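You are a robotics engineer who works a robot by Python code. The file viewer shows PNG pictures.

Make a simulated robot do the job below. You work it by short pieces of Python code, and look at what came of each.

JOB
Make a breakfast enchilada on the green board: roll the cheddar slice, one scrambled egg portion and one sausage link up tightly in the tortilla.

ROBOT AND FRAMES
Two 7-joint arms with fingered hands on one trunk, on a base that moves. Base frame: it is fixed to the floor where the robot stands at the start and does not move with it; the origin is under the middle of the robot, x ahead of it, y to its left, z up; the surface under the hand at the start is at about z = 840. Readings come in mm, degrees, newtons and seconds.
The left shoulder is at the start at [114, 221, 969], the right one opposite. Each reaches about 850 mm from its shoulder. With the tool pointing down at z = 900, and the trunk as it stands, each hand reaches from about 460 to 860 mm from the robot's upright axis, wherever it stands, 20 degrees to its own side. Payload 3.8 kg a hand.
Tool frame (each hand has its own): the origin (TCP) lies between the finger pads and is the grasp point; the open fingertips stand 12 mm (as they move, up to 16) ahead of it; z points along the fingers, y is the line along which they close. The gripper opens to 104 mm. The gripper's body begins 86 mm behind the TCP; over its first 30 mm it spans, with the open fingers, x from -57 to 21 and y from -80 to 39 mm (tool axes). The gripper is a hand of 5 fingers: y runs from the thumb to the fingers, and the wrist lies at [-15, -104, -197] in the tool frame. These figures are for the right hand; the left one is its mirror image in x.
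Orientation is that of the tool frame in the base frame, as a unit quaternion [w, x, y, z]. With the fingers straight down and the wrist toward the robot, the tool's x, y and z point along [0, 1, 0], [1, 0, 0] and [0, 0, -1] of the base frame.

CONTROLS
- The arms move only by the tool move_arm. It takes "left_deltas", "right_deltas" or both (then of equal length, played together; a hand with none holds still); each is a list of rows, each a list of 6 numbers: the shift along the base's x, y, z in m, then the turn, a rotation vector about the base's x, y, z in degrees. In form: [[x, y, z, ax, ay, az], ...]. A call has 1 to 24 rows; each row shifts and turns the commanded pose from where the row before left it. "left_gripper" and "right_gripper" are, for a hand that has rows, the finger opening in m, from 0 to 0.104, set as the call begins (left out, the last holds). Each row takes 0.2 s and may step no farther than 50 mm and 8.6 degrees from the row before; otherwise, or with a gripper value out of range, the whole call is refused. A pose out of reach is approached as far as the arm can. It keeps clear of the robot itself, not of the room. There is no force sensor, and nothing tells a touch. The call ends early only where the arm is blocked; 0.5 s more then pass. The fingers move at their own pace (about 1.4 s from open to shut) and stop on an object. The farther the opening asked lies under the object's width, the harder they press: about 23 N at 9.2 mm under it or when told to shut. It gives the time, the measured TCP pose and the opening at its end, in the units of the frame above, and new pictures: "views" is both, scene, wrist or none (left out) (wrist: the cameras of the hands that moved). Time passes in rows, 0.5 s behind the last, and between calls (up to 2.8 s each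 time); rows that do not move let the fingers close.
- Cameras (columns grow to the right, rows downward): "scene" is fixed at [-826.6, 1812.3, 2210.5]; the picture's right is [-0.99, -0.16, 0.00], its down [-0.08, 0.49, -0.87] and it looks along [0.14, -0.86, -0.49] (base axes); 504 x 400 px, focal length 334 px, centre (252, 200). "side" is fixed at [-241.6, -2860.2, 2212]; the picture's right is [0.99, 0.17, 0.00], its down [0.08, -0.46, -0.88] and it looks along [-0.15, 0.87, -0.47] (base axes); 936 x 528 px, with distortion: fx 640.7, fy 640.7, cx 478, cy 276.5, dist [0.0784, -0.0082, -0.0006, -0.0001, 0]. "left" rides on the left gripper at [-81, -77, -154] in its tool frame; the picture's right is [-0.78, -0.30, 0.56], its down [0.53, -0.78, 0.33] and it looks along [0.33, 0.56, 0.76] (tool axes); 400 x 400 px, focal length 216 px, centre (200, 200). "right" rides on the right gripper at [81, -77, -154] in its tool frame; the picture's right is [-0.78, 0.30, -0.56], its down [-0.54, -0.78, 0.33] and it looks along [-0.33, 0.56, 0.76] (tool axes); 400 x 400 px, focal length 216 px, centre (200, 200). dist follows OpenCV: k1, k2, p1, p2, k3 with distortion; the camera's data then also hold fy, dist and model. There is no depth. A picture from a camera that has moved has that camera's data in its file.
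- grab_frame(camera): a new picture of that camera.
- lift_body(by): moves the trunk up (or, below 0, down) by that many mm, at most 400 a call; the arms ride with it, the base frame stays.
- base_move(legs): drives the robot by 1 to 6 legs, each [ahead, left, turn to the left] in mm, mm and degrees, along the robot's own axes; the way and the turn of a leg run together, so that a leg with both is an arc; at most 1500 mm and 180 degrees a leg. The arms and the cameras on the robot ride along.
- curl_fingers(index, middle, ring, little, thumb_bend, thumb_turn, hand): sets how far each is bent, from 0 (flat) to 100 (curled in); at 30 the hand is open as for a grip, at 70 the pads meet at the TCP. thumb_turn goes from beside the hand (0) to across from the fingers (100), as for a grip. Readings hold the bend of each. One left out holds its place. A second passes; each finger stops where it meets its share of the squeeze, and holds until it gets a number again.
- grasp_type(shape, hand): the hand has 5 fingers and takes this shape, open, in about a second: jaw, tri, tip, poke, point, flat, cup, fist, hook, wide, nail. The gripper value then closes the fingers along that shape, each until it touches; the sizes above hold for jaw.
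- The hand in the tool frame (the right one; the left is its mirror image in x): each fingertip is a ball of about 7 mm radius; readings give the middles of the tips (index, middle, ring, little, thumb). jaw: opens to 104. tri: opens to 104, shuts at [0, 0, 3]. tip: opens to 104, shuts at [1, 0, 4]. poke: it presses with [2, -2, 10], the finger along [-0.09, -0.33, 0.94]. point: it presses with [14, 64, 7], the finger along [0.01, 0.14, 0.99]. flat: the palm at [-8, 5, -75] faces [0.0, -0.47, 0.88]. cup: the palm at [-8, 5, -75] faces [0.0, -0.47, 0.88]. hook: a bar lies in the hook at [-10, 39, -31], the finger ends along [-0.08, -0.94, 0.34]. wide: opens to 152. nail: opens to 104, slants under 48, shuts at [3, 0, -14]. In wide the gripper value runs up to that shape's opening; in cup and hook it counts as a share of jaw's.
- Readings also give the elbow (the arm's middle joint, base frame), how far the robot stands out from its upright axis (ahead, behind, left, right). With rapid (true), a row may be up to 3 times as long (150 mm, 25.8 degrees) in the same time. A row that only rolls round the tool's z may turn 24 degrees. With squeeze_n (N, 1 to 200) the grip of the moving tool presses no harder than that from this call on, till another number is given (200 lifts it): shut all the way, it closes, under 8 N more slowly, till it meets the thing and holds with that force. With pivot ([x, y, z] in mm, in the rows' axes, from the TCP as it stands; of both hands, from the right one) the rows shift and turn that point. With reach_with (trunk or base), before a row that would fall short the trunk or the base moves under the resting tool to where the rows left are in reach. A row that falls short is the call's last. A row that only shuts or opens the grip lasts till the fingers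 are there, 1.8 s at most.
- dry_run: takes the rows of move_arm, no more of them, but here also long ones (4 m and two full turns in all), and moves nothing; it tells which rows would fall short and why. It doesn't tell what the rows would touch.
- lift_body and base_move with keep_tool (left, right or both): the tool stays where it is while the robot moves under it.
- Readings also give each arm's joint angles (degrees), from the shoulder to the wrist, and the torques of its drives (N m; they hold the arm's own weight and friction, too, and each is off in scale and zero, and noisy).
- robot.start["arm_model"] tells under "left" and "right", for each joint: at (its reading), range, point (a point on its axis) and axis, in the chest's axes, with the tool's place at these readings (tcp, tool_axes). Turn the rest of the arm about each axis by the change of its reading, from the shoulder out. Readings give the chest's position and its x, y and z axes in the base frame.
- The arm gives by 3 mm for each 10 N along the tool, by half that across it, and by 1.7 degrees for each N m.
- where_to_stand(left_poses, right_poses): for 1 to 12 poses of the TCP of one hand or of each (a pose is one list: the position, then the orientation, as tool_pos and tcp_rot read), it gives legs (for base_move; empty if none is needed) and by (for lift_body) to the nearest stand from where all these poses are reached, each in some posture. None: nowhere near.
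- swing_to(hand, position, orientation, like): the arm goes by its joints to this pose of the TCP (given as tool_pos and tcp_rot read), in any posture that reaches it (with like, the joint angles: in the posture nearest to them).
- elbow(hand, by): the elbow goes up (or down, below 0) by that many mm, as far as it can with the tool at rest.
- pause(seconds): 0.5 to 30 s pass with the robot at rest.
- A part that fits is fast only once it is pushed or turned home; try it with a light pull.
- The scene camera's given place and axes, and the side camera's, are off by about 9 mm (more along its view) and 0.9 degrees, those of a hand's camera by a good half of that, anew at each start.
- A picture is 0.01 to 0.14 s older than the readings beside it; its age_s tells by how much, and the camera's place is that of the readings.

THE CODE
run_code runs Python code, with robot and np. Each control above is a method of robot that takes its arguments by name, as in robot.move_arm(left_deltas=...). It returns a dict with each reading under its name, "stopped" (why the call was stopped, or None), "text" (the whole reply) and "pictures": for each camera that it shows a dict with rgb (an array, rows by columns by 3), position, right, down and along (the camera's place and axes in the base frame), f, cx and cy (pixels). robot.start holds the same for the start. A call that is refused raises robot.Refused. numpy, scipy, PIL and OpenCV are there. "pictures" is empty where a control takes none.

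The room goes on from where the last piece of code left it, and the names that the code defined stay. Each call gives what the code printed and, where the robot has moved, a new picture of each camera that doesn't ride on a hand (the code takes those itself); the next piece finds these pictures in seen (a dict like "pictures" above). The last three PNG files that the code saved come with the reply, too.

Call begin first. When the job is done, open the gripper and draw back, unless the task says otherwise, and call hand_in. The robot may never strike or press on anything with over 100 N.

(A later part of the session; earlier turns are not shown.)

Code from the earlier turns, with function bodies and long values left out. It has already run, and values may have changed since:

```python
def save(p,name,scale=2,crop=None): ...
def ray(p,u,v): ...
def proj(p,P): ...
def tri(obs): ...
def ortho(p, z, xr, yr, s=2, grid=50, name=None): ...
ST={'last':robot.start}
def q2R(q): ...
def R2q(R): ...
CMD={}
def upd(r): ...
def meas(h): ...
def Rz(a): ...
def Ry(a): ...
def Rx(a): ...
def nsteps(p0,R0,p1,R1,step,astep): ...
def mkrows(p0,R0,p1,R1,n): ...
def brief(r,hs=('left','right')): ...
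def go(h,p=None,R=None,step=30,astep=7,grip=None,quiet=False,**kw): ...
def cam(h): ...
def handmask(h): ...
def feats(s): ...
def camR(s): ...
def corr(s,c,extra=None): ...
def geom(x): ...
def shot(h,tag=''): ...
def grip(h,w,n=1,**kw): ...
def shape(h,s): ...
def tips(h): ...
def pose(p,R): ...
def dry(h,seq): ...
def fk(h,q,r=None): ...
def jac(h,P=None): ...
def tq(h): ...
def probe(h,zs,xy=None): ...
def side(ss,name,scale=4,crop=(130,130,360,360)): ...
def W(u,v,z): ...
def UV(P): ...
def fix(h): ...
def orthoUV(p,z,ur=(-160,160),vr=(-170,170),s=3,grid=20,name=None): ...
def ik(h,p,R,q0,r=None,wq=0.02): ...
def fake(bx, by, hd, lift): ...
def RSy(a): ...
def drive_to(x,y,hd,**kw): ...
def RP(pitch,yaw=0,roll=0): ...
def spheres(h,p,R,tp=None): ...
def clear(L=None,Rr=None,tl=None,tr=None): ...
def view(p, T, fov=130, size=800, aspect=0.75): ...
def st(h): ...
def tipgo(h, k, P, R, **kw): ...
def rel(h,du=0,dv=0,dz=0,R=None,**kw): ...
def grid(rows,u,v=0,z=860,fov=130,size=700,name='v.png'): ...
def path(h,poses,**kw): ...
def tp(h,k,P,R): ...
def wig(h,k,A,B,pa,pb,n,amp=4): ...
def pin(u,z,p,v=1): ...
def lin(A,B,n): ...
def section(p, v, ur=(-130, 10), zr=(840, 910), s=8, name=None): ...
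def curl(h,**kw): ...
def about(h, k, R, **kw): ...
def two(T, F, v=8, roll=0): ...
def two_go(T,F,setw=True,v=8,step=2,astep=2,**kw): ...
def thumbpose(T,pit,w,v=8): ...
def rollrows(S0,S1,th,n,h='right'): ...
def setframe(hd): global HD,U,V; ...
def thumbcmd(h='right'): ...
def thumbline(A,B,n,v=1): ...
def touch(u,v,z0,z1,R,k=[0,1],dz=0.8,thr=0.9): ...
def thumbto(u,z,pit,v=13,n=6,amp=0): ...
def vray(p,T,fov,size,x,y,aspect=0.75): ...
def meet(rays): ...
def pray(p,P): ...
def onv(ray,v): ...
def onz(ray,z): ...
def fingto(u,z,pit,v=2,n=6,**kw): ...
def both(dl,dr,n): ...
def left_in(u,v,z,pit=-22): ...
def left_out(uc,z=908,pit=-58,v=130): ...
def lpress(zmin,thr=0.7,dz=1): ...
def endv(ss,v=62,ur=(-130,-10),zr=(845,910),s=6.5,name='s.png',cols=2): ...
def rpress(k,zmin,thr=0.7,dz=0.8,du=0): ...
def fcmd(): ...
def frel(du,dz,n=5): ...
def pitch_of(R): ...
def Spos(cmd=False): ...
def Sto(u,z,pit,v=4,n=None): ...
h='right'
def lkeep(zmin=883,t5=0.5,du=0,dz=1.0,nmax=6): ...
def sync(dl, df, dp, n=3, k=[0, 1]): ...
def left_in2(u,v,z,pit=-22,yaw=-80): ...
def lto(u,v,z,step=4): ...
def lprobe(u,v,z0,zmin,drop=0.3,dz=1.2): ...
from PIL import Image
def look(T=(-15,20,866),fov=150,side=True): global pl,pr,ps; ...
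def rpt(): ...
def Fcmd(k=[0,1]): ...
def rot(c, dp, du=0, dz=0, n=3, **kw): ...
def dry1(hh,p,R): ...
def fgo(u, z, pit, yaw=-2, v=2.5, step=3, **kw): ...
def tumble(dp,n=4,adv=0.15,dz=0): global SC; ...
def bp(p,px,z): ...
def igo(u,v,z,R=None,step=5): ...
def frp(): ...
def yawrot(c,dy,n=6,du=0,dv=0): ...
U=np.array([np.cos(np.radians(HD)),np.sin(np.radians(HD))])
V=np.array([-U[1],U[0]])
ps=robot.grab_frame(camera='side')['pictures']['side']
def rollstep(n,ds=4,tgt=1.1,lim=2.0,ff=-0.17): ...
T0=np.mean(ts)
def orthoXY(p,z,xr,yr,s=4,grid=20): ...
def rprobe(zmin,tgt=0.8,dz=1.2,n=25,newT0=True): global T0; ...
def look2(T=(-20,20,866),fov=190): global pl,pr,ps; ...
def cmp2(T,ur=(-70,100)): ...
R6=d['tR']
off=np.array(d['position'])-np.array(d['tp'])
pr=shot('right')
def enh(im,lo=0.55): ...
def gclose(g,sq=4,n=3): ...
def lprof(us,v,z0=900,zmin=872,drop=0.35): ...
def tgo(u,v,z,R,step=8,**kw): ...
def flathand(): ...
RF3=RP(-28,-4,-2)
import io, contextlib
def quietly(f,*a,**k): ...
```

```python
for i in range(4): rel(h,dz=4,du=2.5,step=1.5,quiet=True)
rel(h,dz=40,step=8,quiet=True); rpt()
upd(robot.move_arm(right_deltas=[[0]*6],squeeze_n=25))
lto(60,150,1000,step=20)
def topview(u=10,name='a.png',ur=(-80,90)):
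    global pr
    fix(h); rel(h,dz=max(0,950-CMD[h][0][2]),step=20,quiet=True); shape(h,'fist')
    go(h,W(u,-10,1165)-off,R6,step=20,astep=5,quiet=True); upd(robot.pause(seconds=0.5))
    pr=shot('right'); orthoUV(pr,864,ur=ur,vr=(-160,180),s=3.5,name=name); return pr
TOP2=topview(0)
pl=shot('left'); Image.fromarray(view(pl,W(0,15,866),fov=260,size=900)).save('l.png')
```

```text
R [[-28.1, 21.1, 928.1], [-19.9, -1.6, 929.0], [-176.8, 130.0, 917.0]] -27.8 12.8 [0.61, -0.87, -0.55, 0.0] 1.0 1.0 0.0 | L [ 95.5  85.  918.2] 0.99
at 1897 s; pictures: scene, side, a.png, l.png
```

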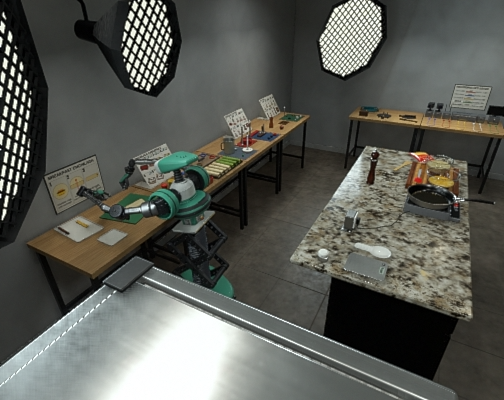

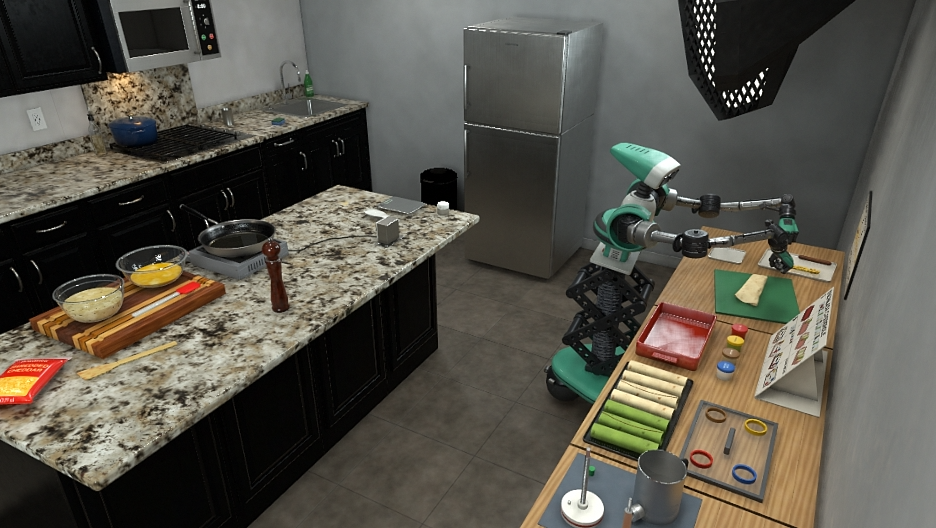

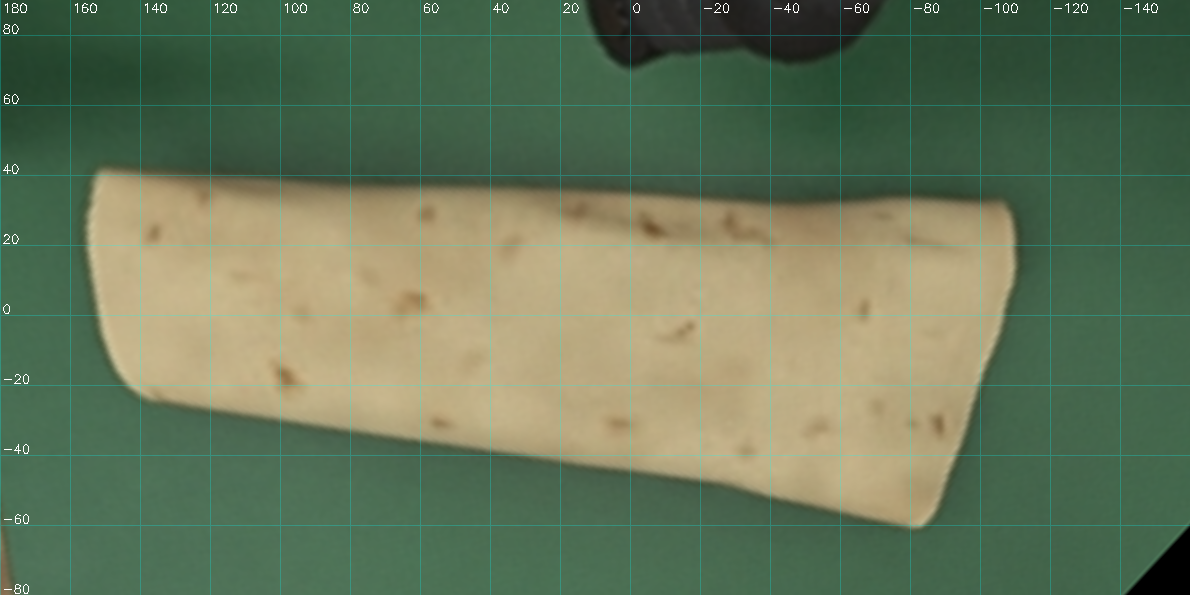

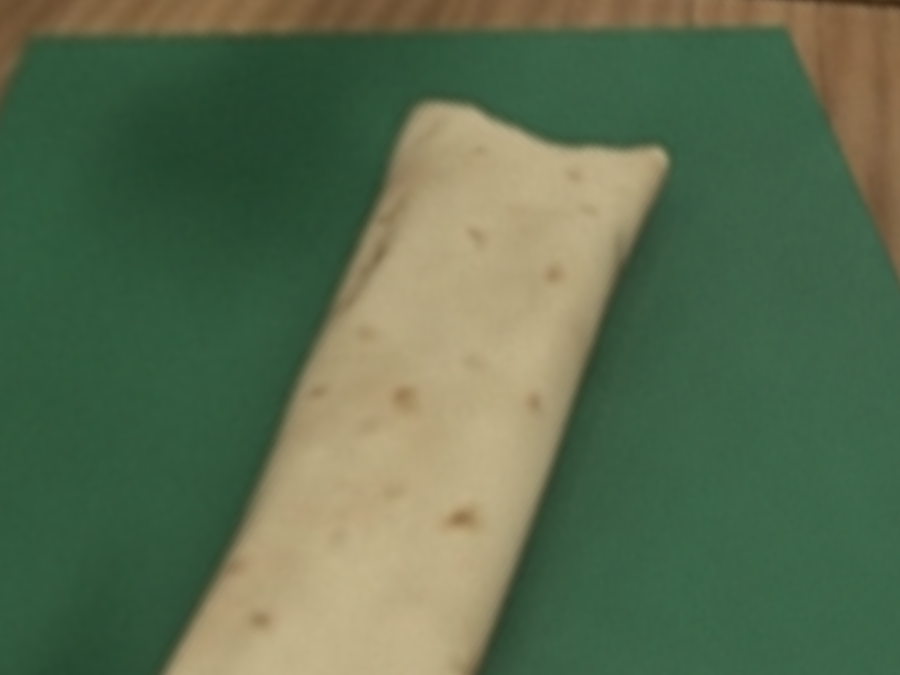

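```python
rel(h,du=-120,dv=-60,dz=40,step=25,quiet=True)
lto(30,30,915,step=15)
o=lprof([29,22,15,8,1,-6,-13,-20,-27,-34],15,z0=894,zmin=864,drop=0.6)
lto(90,90,920,step=15); look2(T=(0,10,866))
```

```text
29 [ 30.1  11.2 878. ] [(881.4, 0.08), (880.3, 0.11), (880.4, 0.42), (879.1, 0.37), (878.0, 0.63)]
22 [ 21.7  11.4 882.4] [(886.5, 0.13), (884.9, 0.23), (881.4, 0.47), (882.3, 0.57), (882.4, 0.66)]
15 [ 14.5  11.9 883.3] [(885.4, 0.03), (885.0, -0.02), (884.7, 0.19), (883.6, 0.44), (883.3, 0.8)]
8 [  7.7  14.4 883. ] [(885.5, 0.12), (884.5, 0.2), (884.4, 0.35), (883.3, 0.58), (883.0, 0.69)]
1 [-8.000e-01  1.250e+01  8.833e+02] [(887.5, -0.05), (886.3, 0.03), (885.7, 0.08), (885.0, 0.31), (883.3, 0.75)]
-6 [ -5.   12.6 886.4] [(885.2, 0.04), (885.0, 0.06), (885.0, 0.25), (886.2, 0.38), (886.4, 0.69)]
-13 [-13.4  13.6 885.3] [(888.5, 0.11), (887.6, 0.15), (887.0, 0.25), (886.8, 0.42), (885.3, 0.61)]
-20 [-18.5  14.3 887.2] [(887.7, 0.12), (888.4, 0.33), (886.6, 0.39), (886.2, 0.55), (887.2, 0.8)]
-27 [-30.1  11.3 885. ] [(887.4, 0.11), (887.1, 0.11), (886.9, 0.25), (885.6, 0.58), (885.0, 0.86)]
-34 [-32.7  11.9 879.5] [(884.2, 0.17), (883.3, 0.27), (882.8, 0.36), (879.4, 0.54), (879.5, 0.67)]
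at 1977 s; pictures: scene, side, l.png, s.png
```

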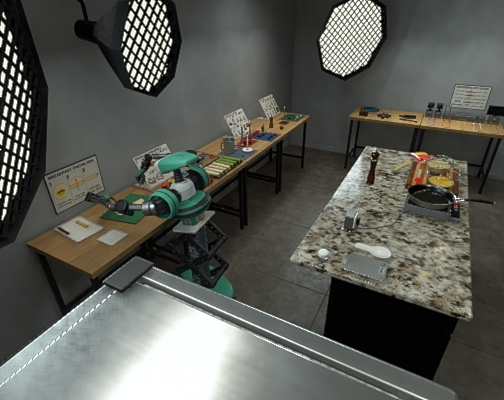

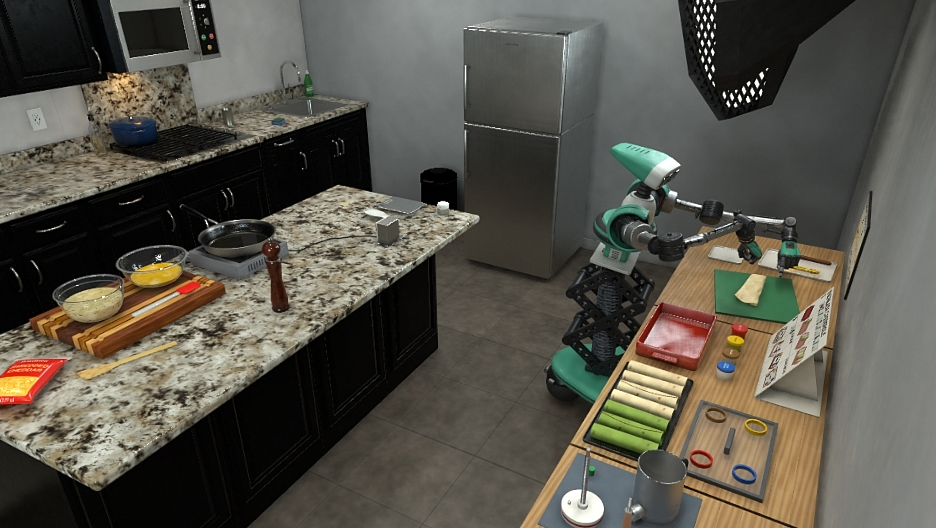

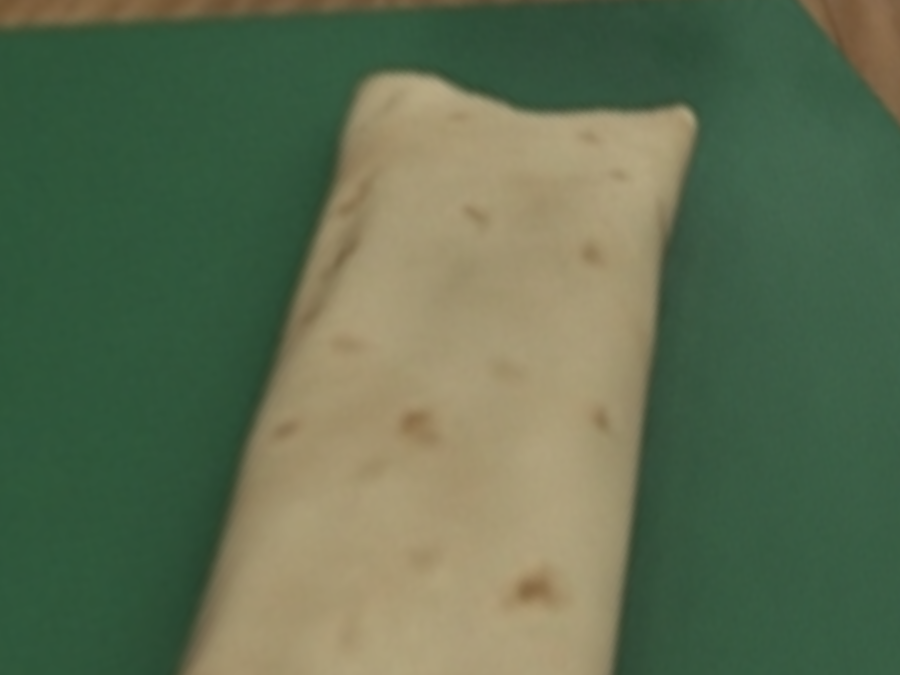

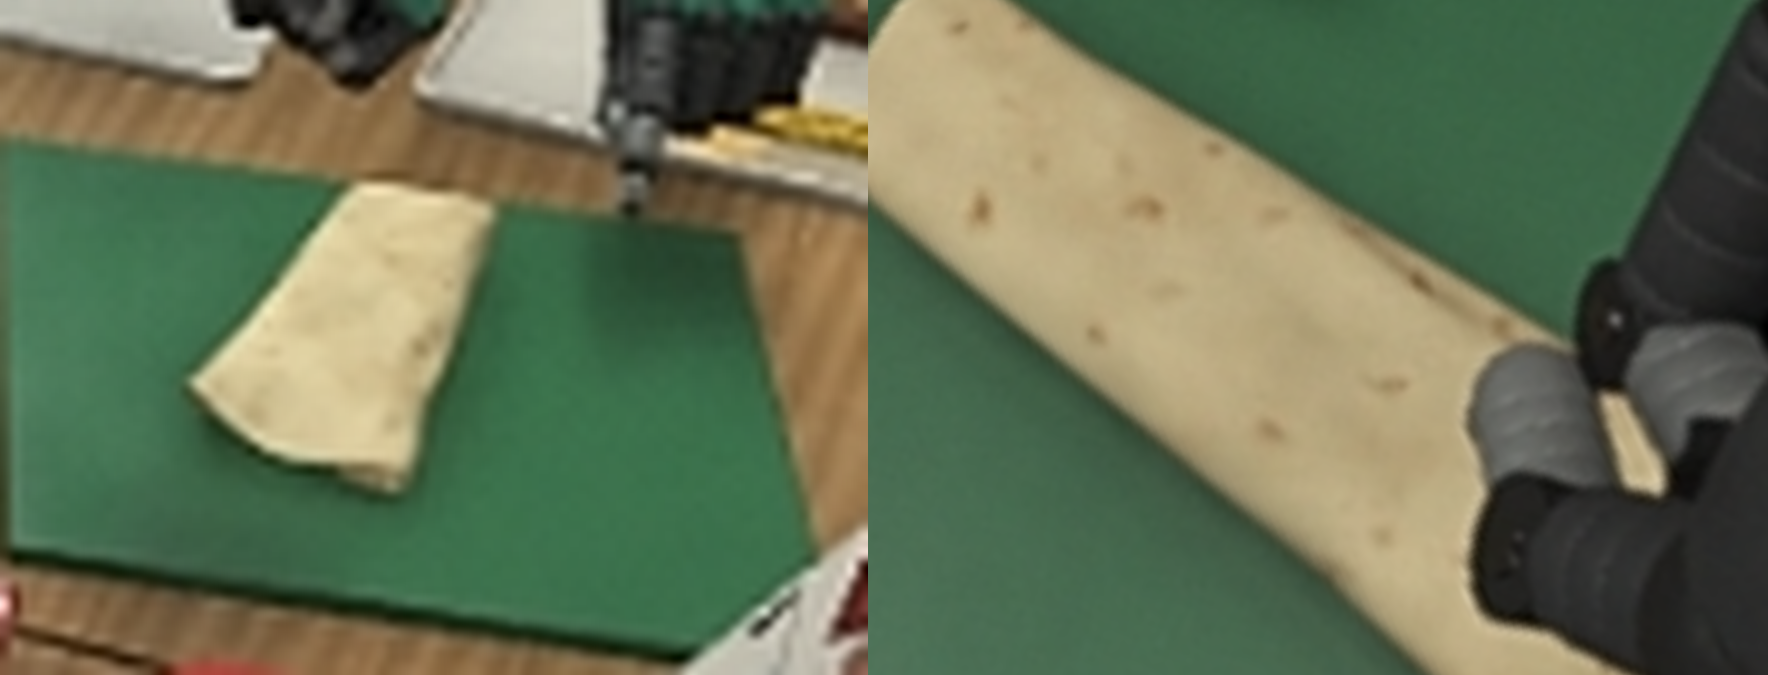

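```python
RJ=RP(0,-5,0)
fix(h); go(h,W(-4,12,960),RJ,step=20,astep=5,quiet=True); shape(h,'jaw')
tgo(-4,12,915,RJ,step=15,grip=104); tgo(-4,12,878,RJ,step=6); print(np.round(UV(tips(h)),1), ST['last']['right_grip_width'])
for g in (88,76,66,56): gclose(g,sq=3)
look2(T=(-4,10,866))
for i in range(4):
    rel(h,dz=-3,step=1.5,quiet=True); r=ST['last']; print(r['right_grip_width'],np.round(UV(tips(h))[[0,1,2,4]],1).tolist(),r['right_joint torques'][4])
cmp2((-4,10,866),ur=(-80,90))
```

```text
[[ 53.   13.1 874.6]
 [ 53.   -4.2 874.2]
 [ 52.3 -19.7 877.2]
 [ 47.7 -35.4 897. ]
 [-63.4  17.5 876.1]] 98.5
88 87.9 [[47.3, 14.0, 874.1], [45.5, -3.0, 874.4], [43.1, -18.6, 878.5], [-56.2, 15.8, 874.6]] [35.0, 37.0, 36.0, 36.0, 37.0, 98.0]
76 74.4 [[40.3, 14.0, 873.9], [38.6, -2.5, 873.2], [38.2, -18.3, 878.1], [-50.5, 15.2, 874.7]] [40.0, 41.0, 41.0, 41.0, 43.0, 99.0]
66 59.8 [[35.2, 14.4, 873.6], [31.8, -2.2, 874.2], [26.3, -17.8, 878.3], [-42.1, 14.8, 875.1]] [46.0, 46.0, 49.0, 50.0, 49.0, 100.0]
56 57.4 [[31.5, 14.4, 874.8], [30.8, -2.2, 873.8], [25.4, -17.4, 878.2], [-40.4, 15.1, 874.9]] [47.0, 47.0, 50.0, 52.0, 49.0, 100.0]
57.1 [[31.2, 14.1, 874.4], [30.5, -2.5, 873.4], [25.1, -17.7, 877.8], [-40.6, 15.6, 874.1]] -0.11
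57.3 [[30.9, 14.2, 872.9], [30.1, -2.4, 871.9], [24.7, -17.6, 876.3], [-41.0, 14.8, 872.4]] 0.3
58.3 [[32.9, 14.1, 871.3], [32.2, -2.5, 870.3], [27.2, -18.0, 875.2], [-39.7, 14.5, 870.3]] 0.63
58.1 [[34.0, 14.7, 868.0], [33.2, -1.9, 867.0], [31.1, -17.5, 871.6], [-38.6, 15.1, 867.2]] 0.23
at 1992 s; pictures: scene, side, l.png, s.png, a.png
```

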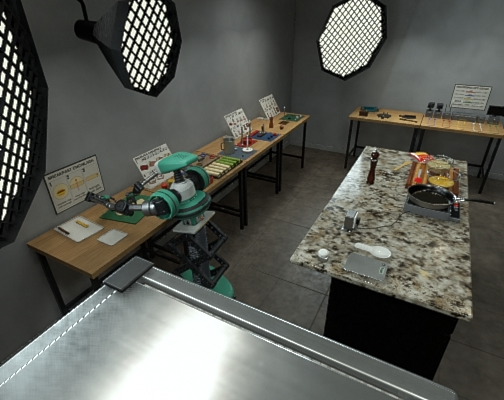

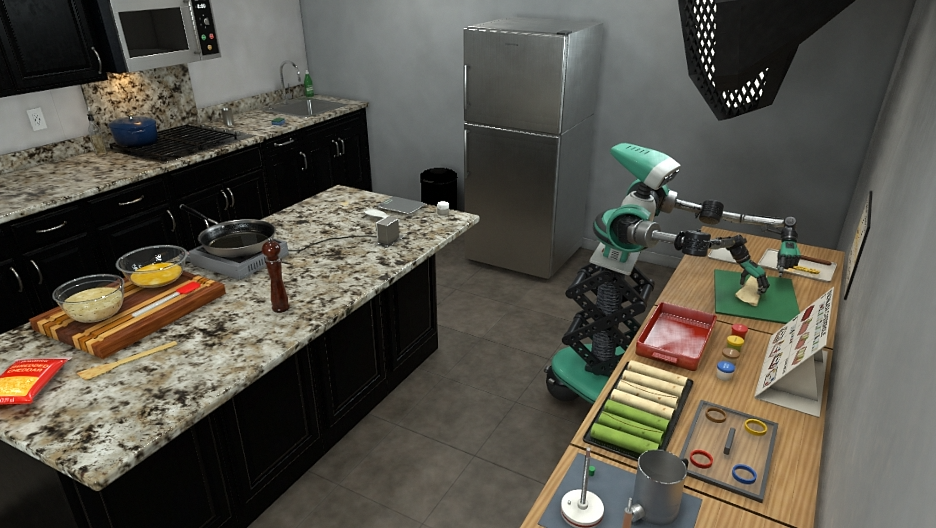

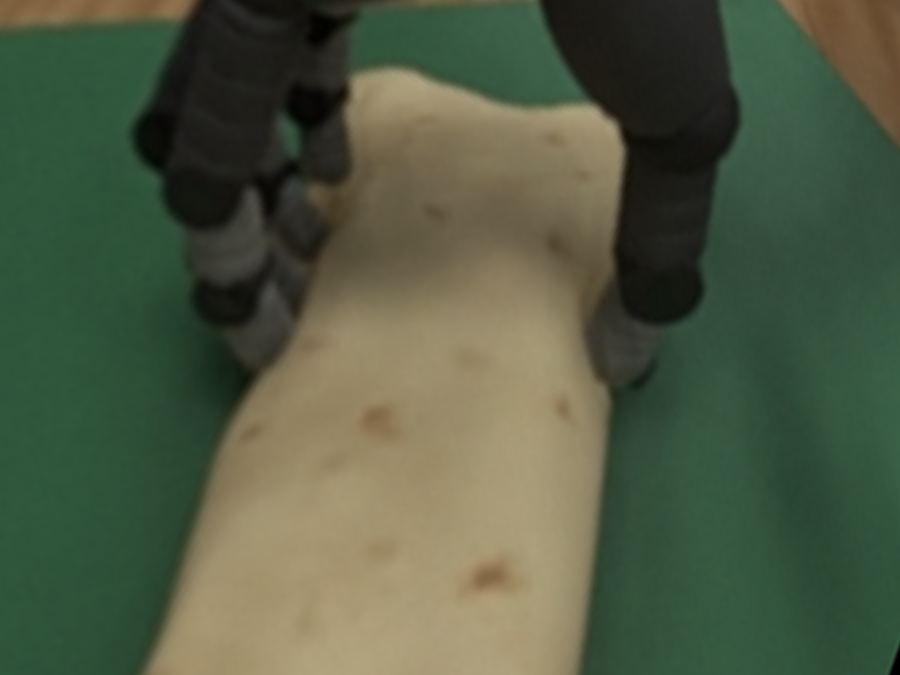

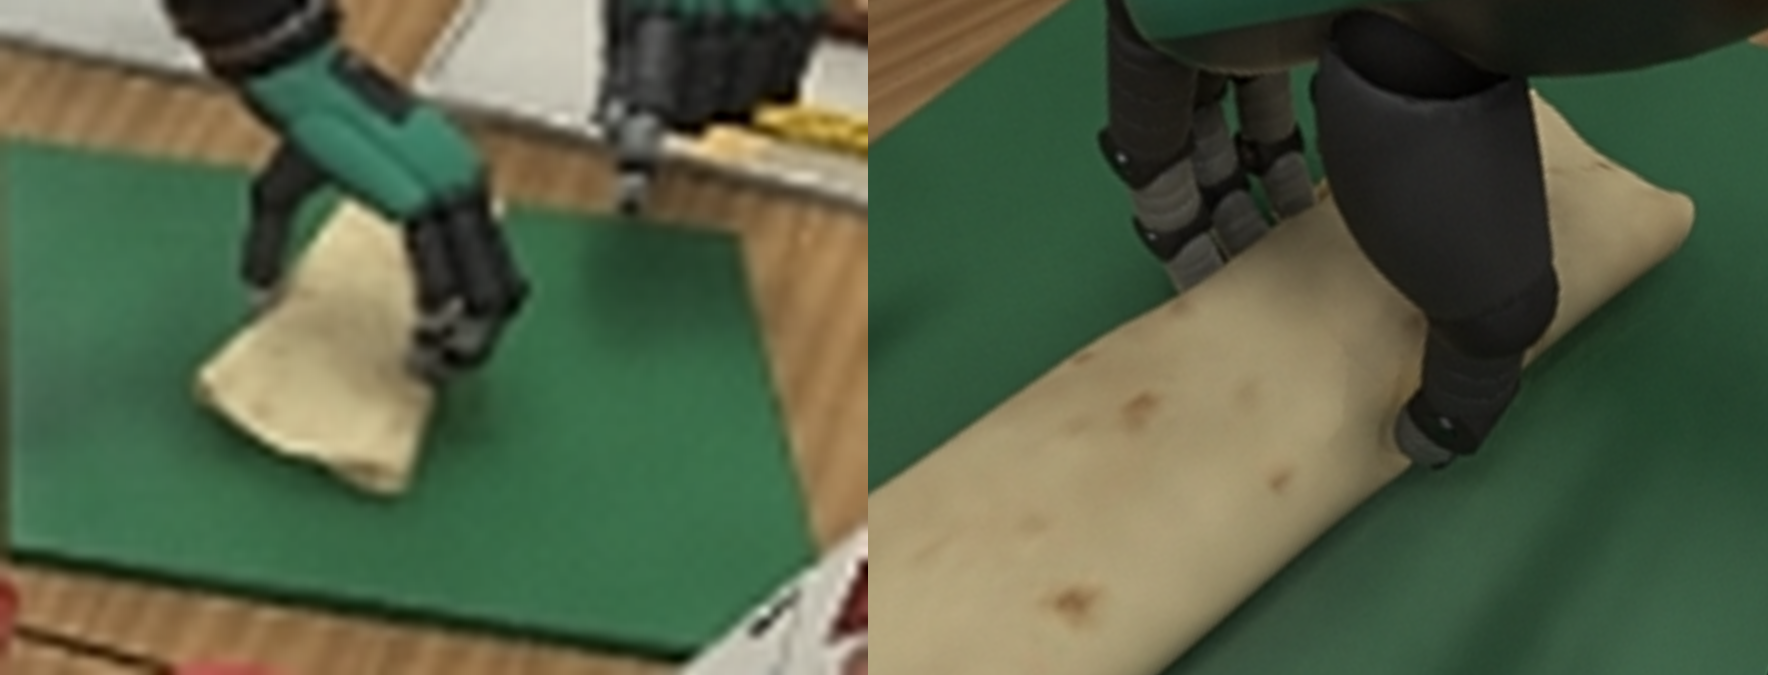

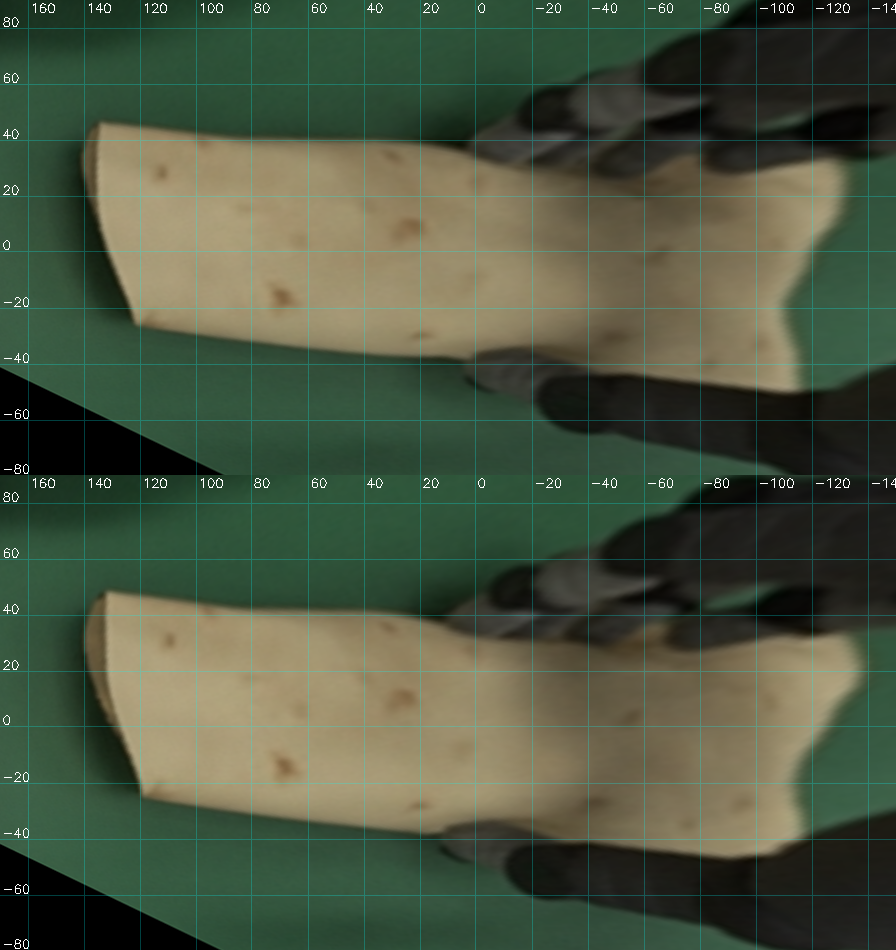

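```python
for g in (68,84,102): gclose(g,sq=15)
rel(h,dz=90,step=12,quiet=True); flathand()
RF3=RP(-27,-7,-2); RD_=np.array([np.cos(np.radians(-7)),np.sin(np.radians(-7))])
fix(h); P=tp(h,0,W(-10,16,930),RF3); print(dry1(h,*P), clear(Rr=P))
go(h,*P,step=15,astep=4,quiet=True); igo(-10,16,895,RF3,step=8); rpt()
quietly(rprobe,876,1.7,dz=1.4)
look2(T=(0,10,866))
orthoUV(pl,856,ur=(-80,90),vr=(-150,170),s=2.8,name='a.png')
```

```text
68 68.5 [[39.0, 14.2, 862.5], [37.3, -3.3, 862.0], [36.6, -19.3, 866.8], [-45.5, 14.9, 862.5]] [43.0, 43.0, 43.0, 45.0, 44.0, 99.0]
84 83.8 [[45.2, 12.7, 861.9], [43.9, -5.1, 862.4], [43.9, -20.5, 866.0], [-53.1, 14.7, 864.1]] [38.0, 38.0, 37.0, 38.0, 38.0, 99.0]
102 99.8 [[54.8, 12.2, 863.0], [53.1, -4.9, 862.5], [52.7, -22.4, 866.6], [-62.7, 15.2, 863.3]] [31.0, 31.0, 31.0, 31.0, 31.0, 97.0]
[[12.0, 95.8, -23.6], [-10.5, 103.8, -18.2], [-32.5, 96.0, -23.2], [-54.7, 74.4, -36.4], [107.0, -46.2, -90.4]]
every row is in reach right fingertips at the last pose, as now bent (base frame): [[496.0, -259.0, 929.0], [495.0, -284.0, 928.0], [478.0, -299.0, 930.0], [446.0, -309.0, 933.0], [398.0, -105.0, 921.0]] (178, 0, 0, 905, 875)
R [[-7.5, 14.9, 894.4], [-1.1, -8.7, 893.9], [-149.6, 130.6, 886.9]] -26.6 12.85 [-0.14, -0.9, -0.69, -0.01] 1.0 1.0 0.0 | L [ 89.8  86.9 922. ] 0.96
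[ -9.2  15.6 887.7] 881.6 1.67 [0.54, -0.04] L [ 87.1  86.6 923.8] 0.98
[ -8.8  15.3 887.1] 880.2 1.71 [0.81, -0.08] L [ 87.   86.5 923.8] 0.98
at 2015 s; pictures: scene, side, l.png, s.png, a.png
```

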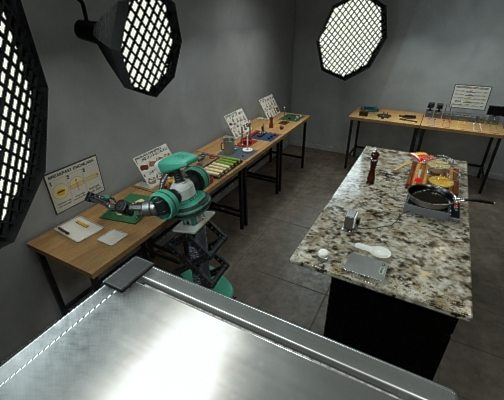

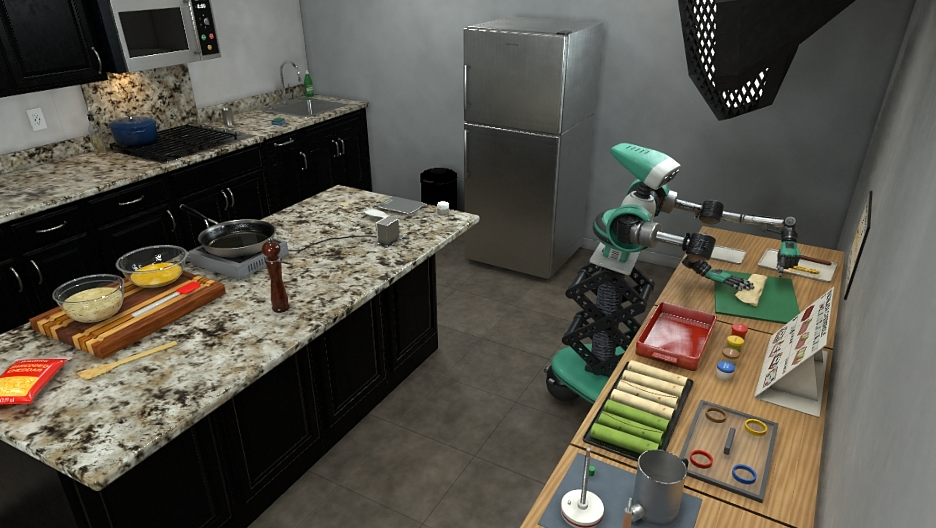

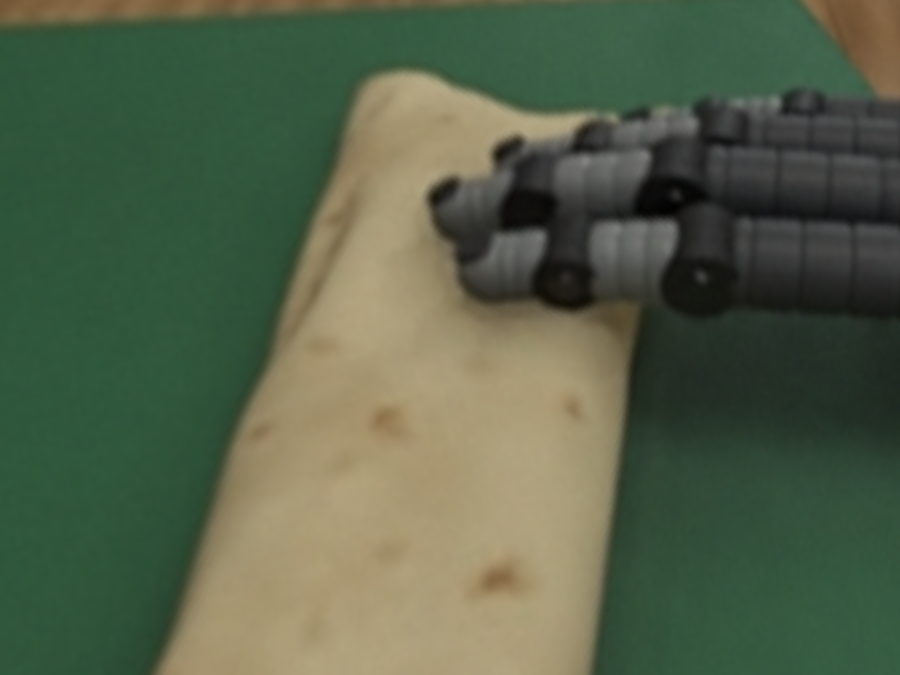

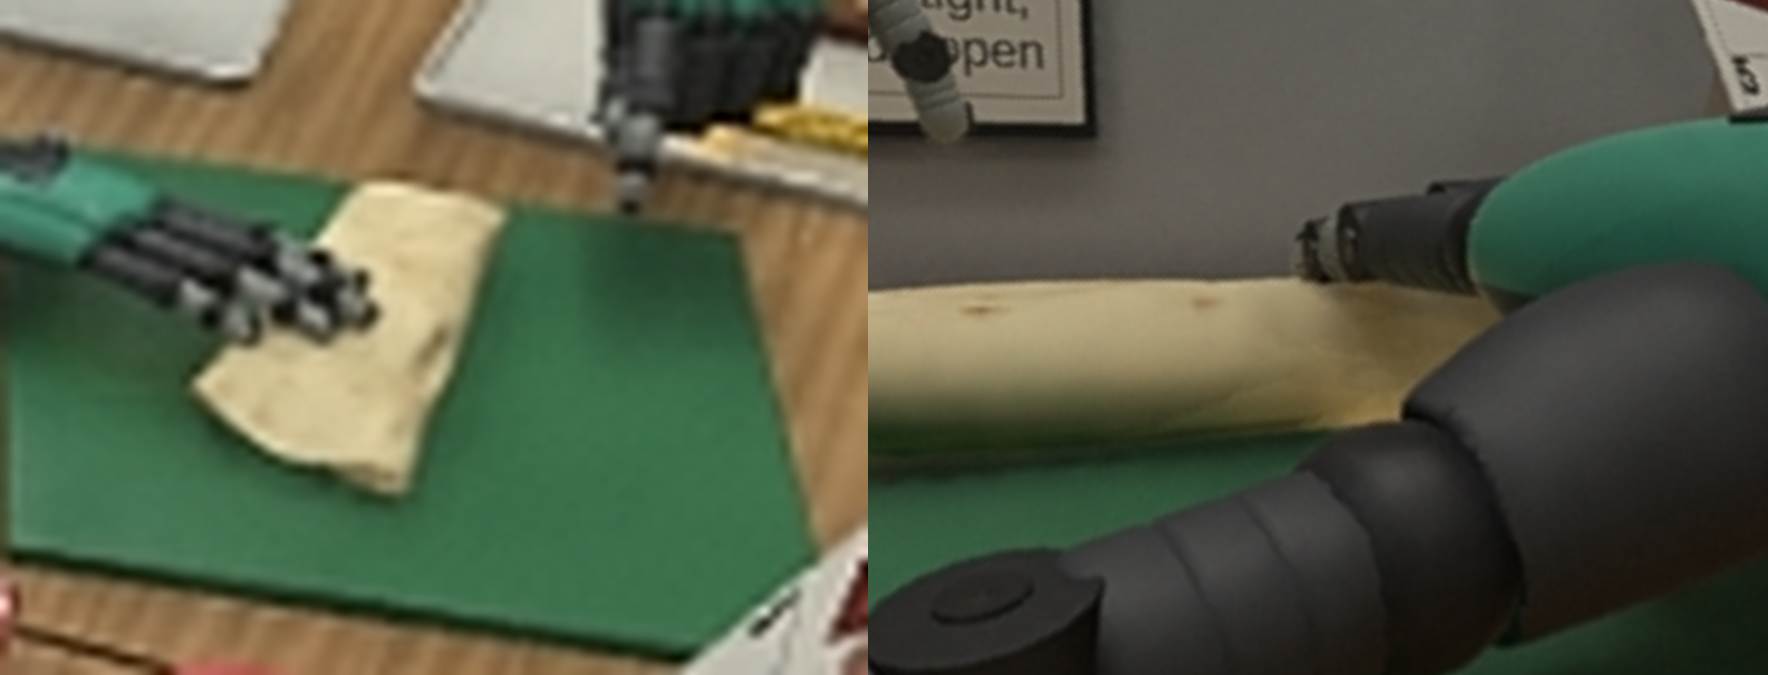

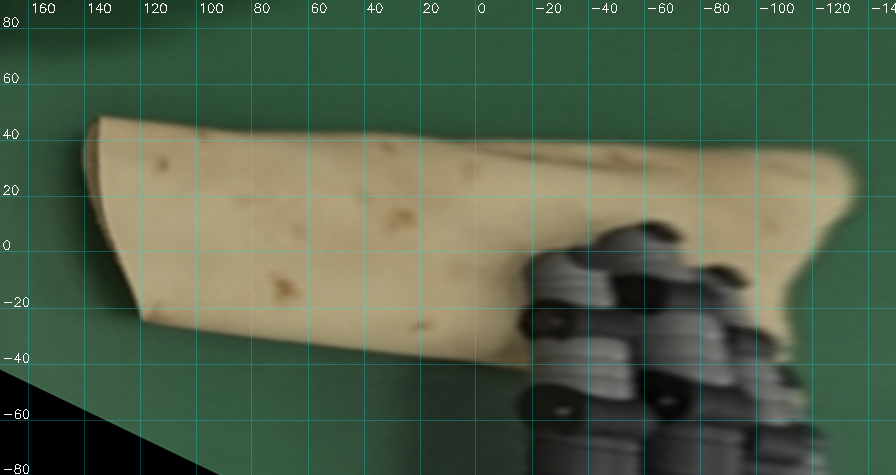

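```python
def both(dl,dr,n=2):
    DL=np.r_[dl[0]*U+dl[1]*V,dl[2]]; DR=np.r_[dr[0]*U+dr[1]*V,dr[2]]
    r=upd(robot.move_arm(left_deltas=[list(map(float,np.r_[DL/1000/n,0,0,0]))]*n,right_deltas=[list(map(float,np.r_[DR/1000/n,0,0,0]))]*n))
    if r['stopped']: print(r['text'])
    CMD['left']=(CMD['left'][0]+DL,CMD['left'][1]); CMD[h]=(CMD[h][0]+DR,CMD[h][1]); return r
def stroke2(n,ds=-4,tgt=1.9,ff=-0.04,lz=0.0,lf=1.0,lim=2.0):
    for i in range(n):
        d=ST['last']['right_joint torques'][4]-T0
        dz=float(np.clip(0.5*(d-tgt)/0.22,-lim,lim))+ff*ds
        r=both((lf*ds*RD_[0],lf*ds*RD_[1],lz),(ds*RD_[0],ds*RD_[1],dz)); q=r['right_joint torques']
        print('R',np.round(UV(tips(h))[0],1),round(q[4]-T0,2),q[5],'L',np.round(UV(tips('left'))[0],1),r['left_joint torques'][4])
        if r['stopped'] or q[4]-T0>4: break
def look3(T,fov=170):
    global pr,pl,ps
    pl=shot('left'); pr=shot('right')
    Image.fromarray(view(pl,W(*T),fov=fov,size=900)).save('l.png')
    ps=robot.grab_frame(camera='side')['pictures']['side']
    S=np.array(Image.fromarray(ps['rgb'][255:325,715:805]).resize((868,675),Image.LANCZOS))
    Image.fromarray(np.hstack([S,view(pr,W(*T),fov=220,size=900)])).save('s.png')
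PL0=pl
lto(30,40,905,step=12); lto(27,28,892,step=5); lto(27,28,885,step=3); rpt(); print(clear())
stroke2(7); look3((-10,20,868))
```

```text
R [[-8.8, 15.4, 887.1], [-1.8, -7.7, 886.2], [-151.0, 132.0, 869.3]] -28.6 8.81 [0.87, 0.95, 0.97, -0.14] 0.0 0.0 0.0 | L [ 26.5  29.  886.5] 0.87
(98, 32, 0, 868, 819)
R [-13.6  15.1 886.4] 2.11 1.14 L [ 23.   29.3 885.3] 0.81
R [-16.5  16.  888. ] 1.83 0.83 L [ 18.9  29.5 885.6] 0.74
R [-20.4  17.4 886.3] 1.95 0.78 L [ 16.7  28.6 886.6] 0.67
R [-22.8  19.3 884.9] 1.76 0.71 L [ 11.7  32.  884.8] 0.64
R [-26.1  18.1 885.6] 1.92 0.65 L [  8.9  31.2 883.6] 0.59
R [-31.7  19.1 884.8] 1.63 0.5 L [  3.8  30.1 884.9] 0.58
R [-33.1  19.9 884. ] 1.62 0.41 L [  2.1  32.5 885.6] 0.48
at 2026 s; pictures: scene, side, l.png, s.png
```

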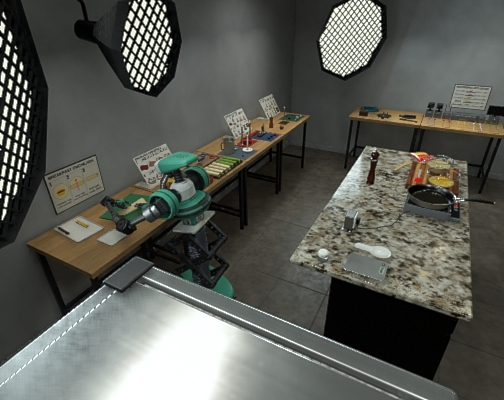

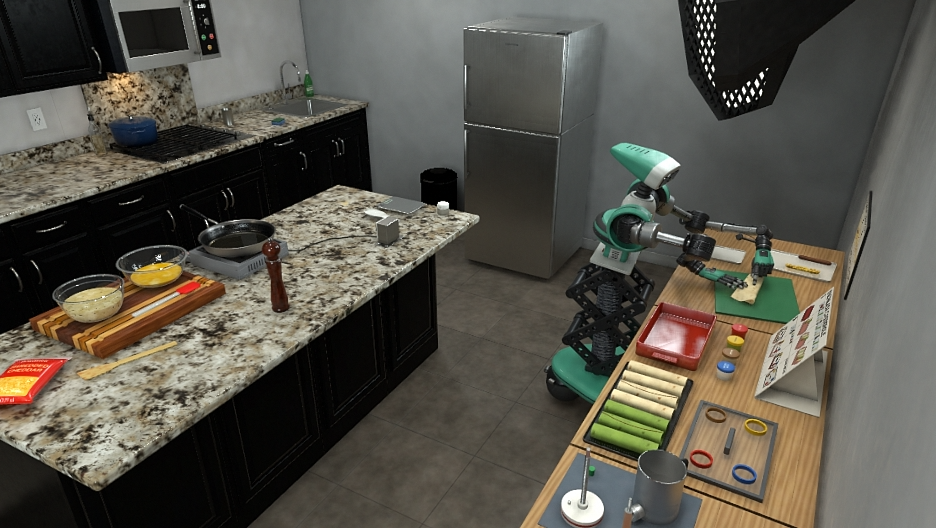

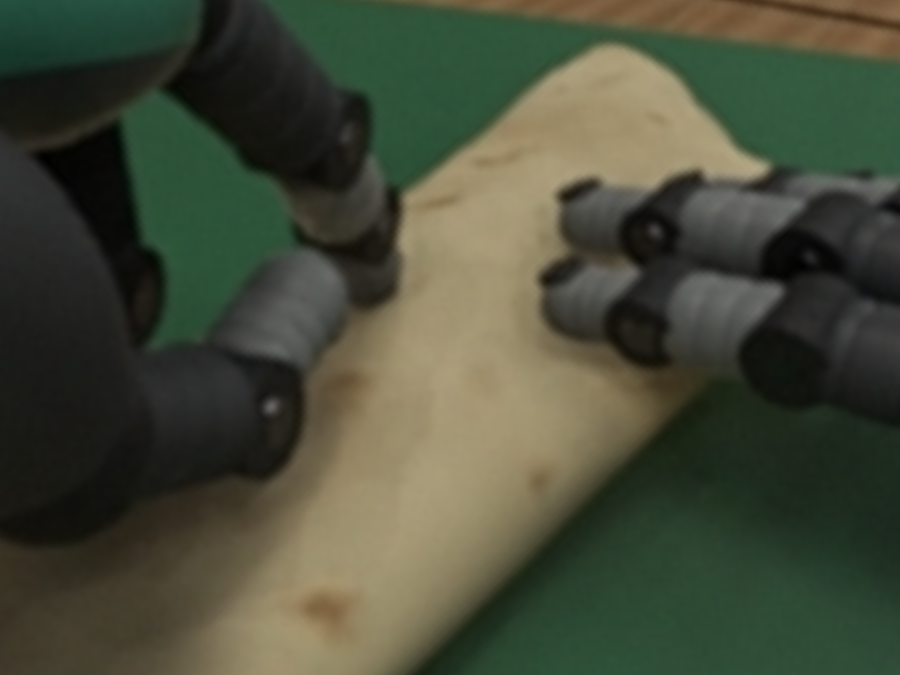

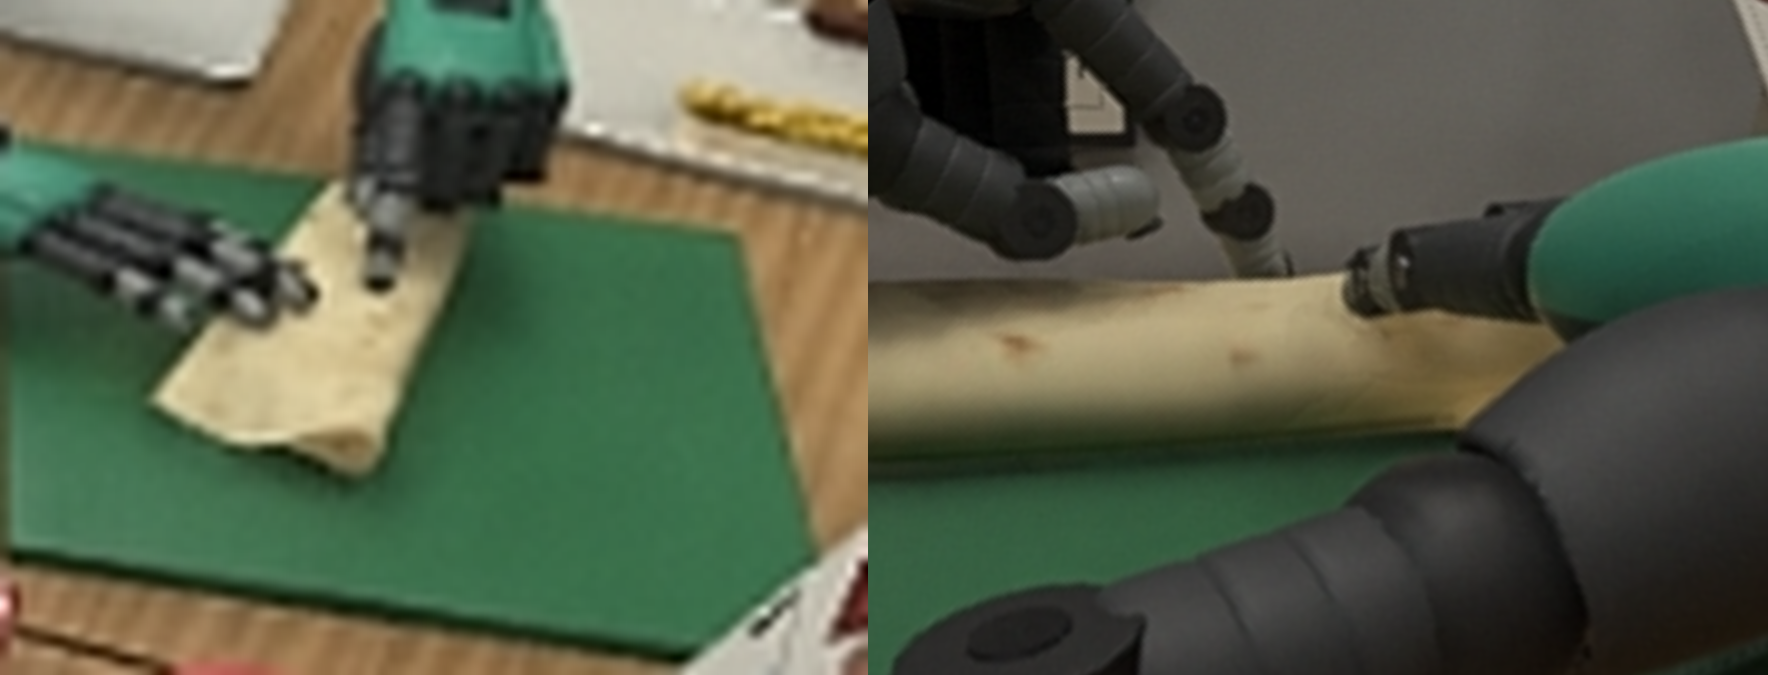

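```python
rel('left',dz=20,step=3,quiet=True); lto(20,60,915,step=10); lto(88,87,922,step=15)
pl=PL0; cmp2((-5,10,868),ur=(-90,80))
```

```text
at 2030 s; pictures: scene, side, l.png, s.png, a.png
```

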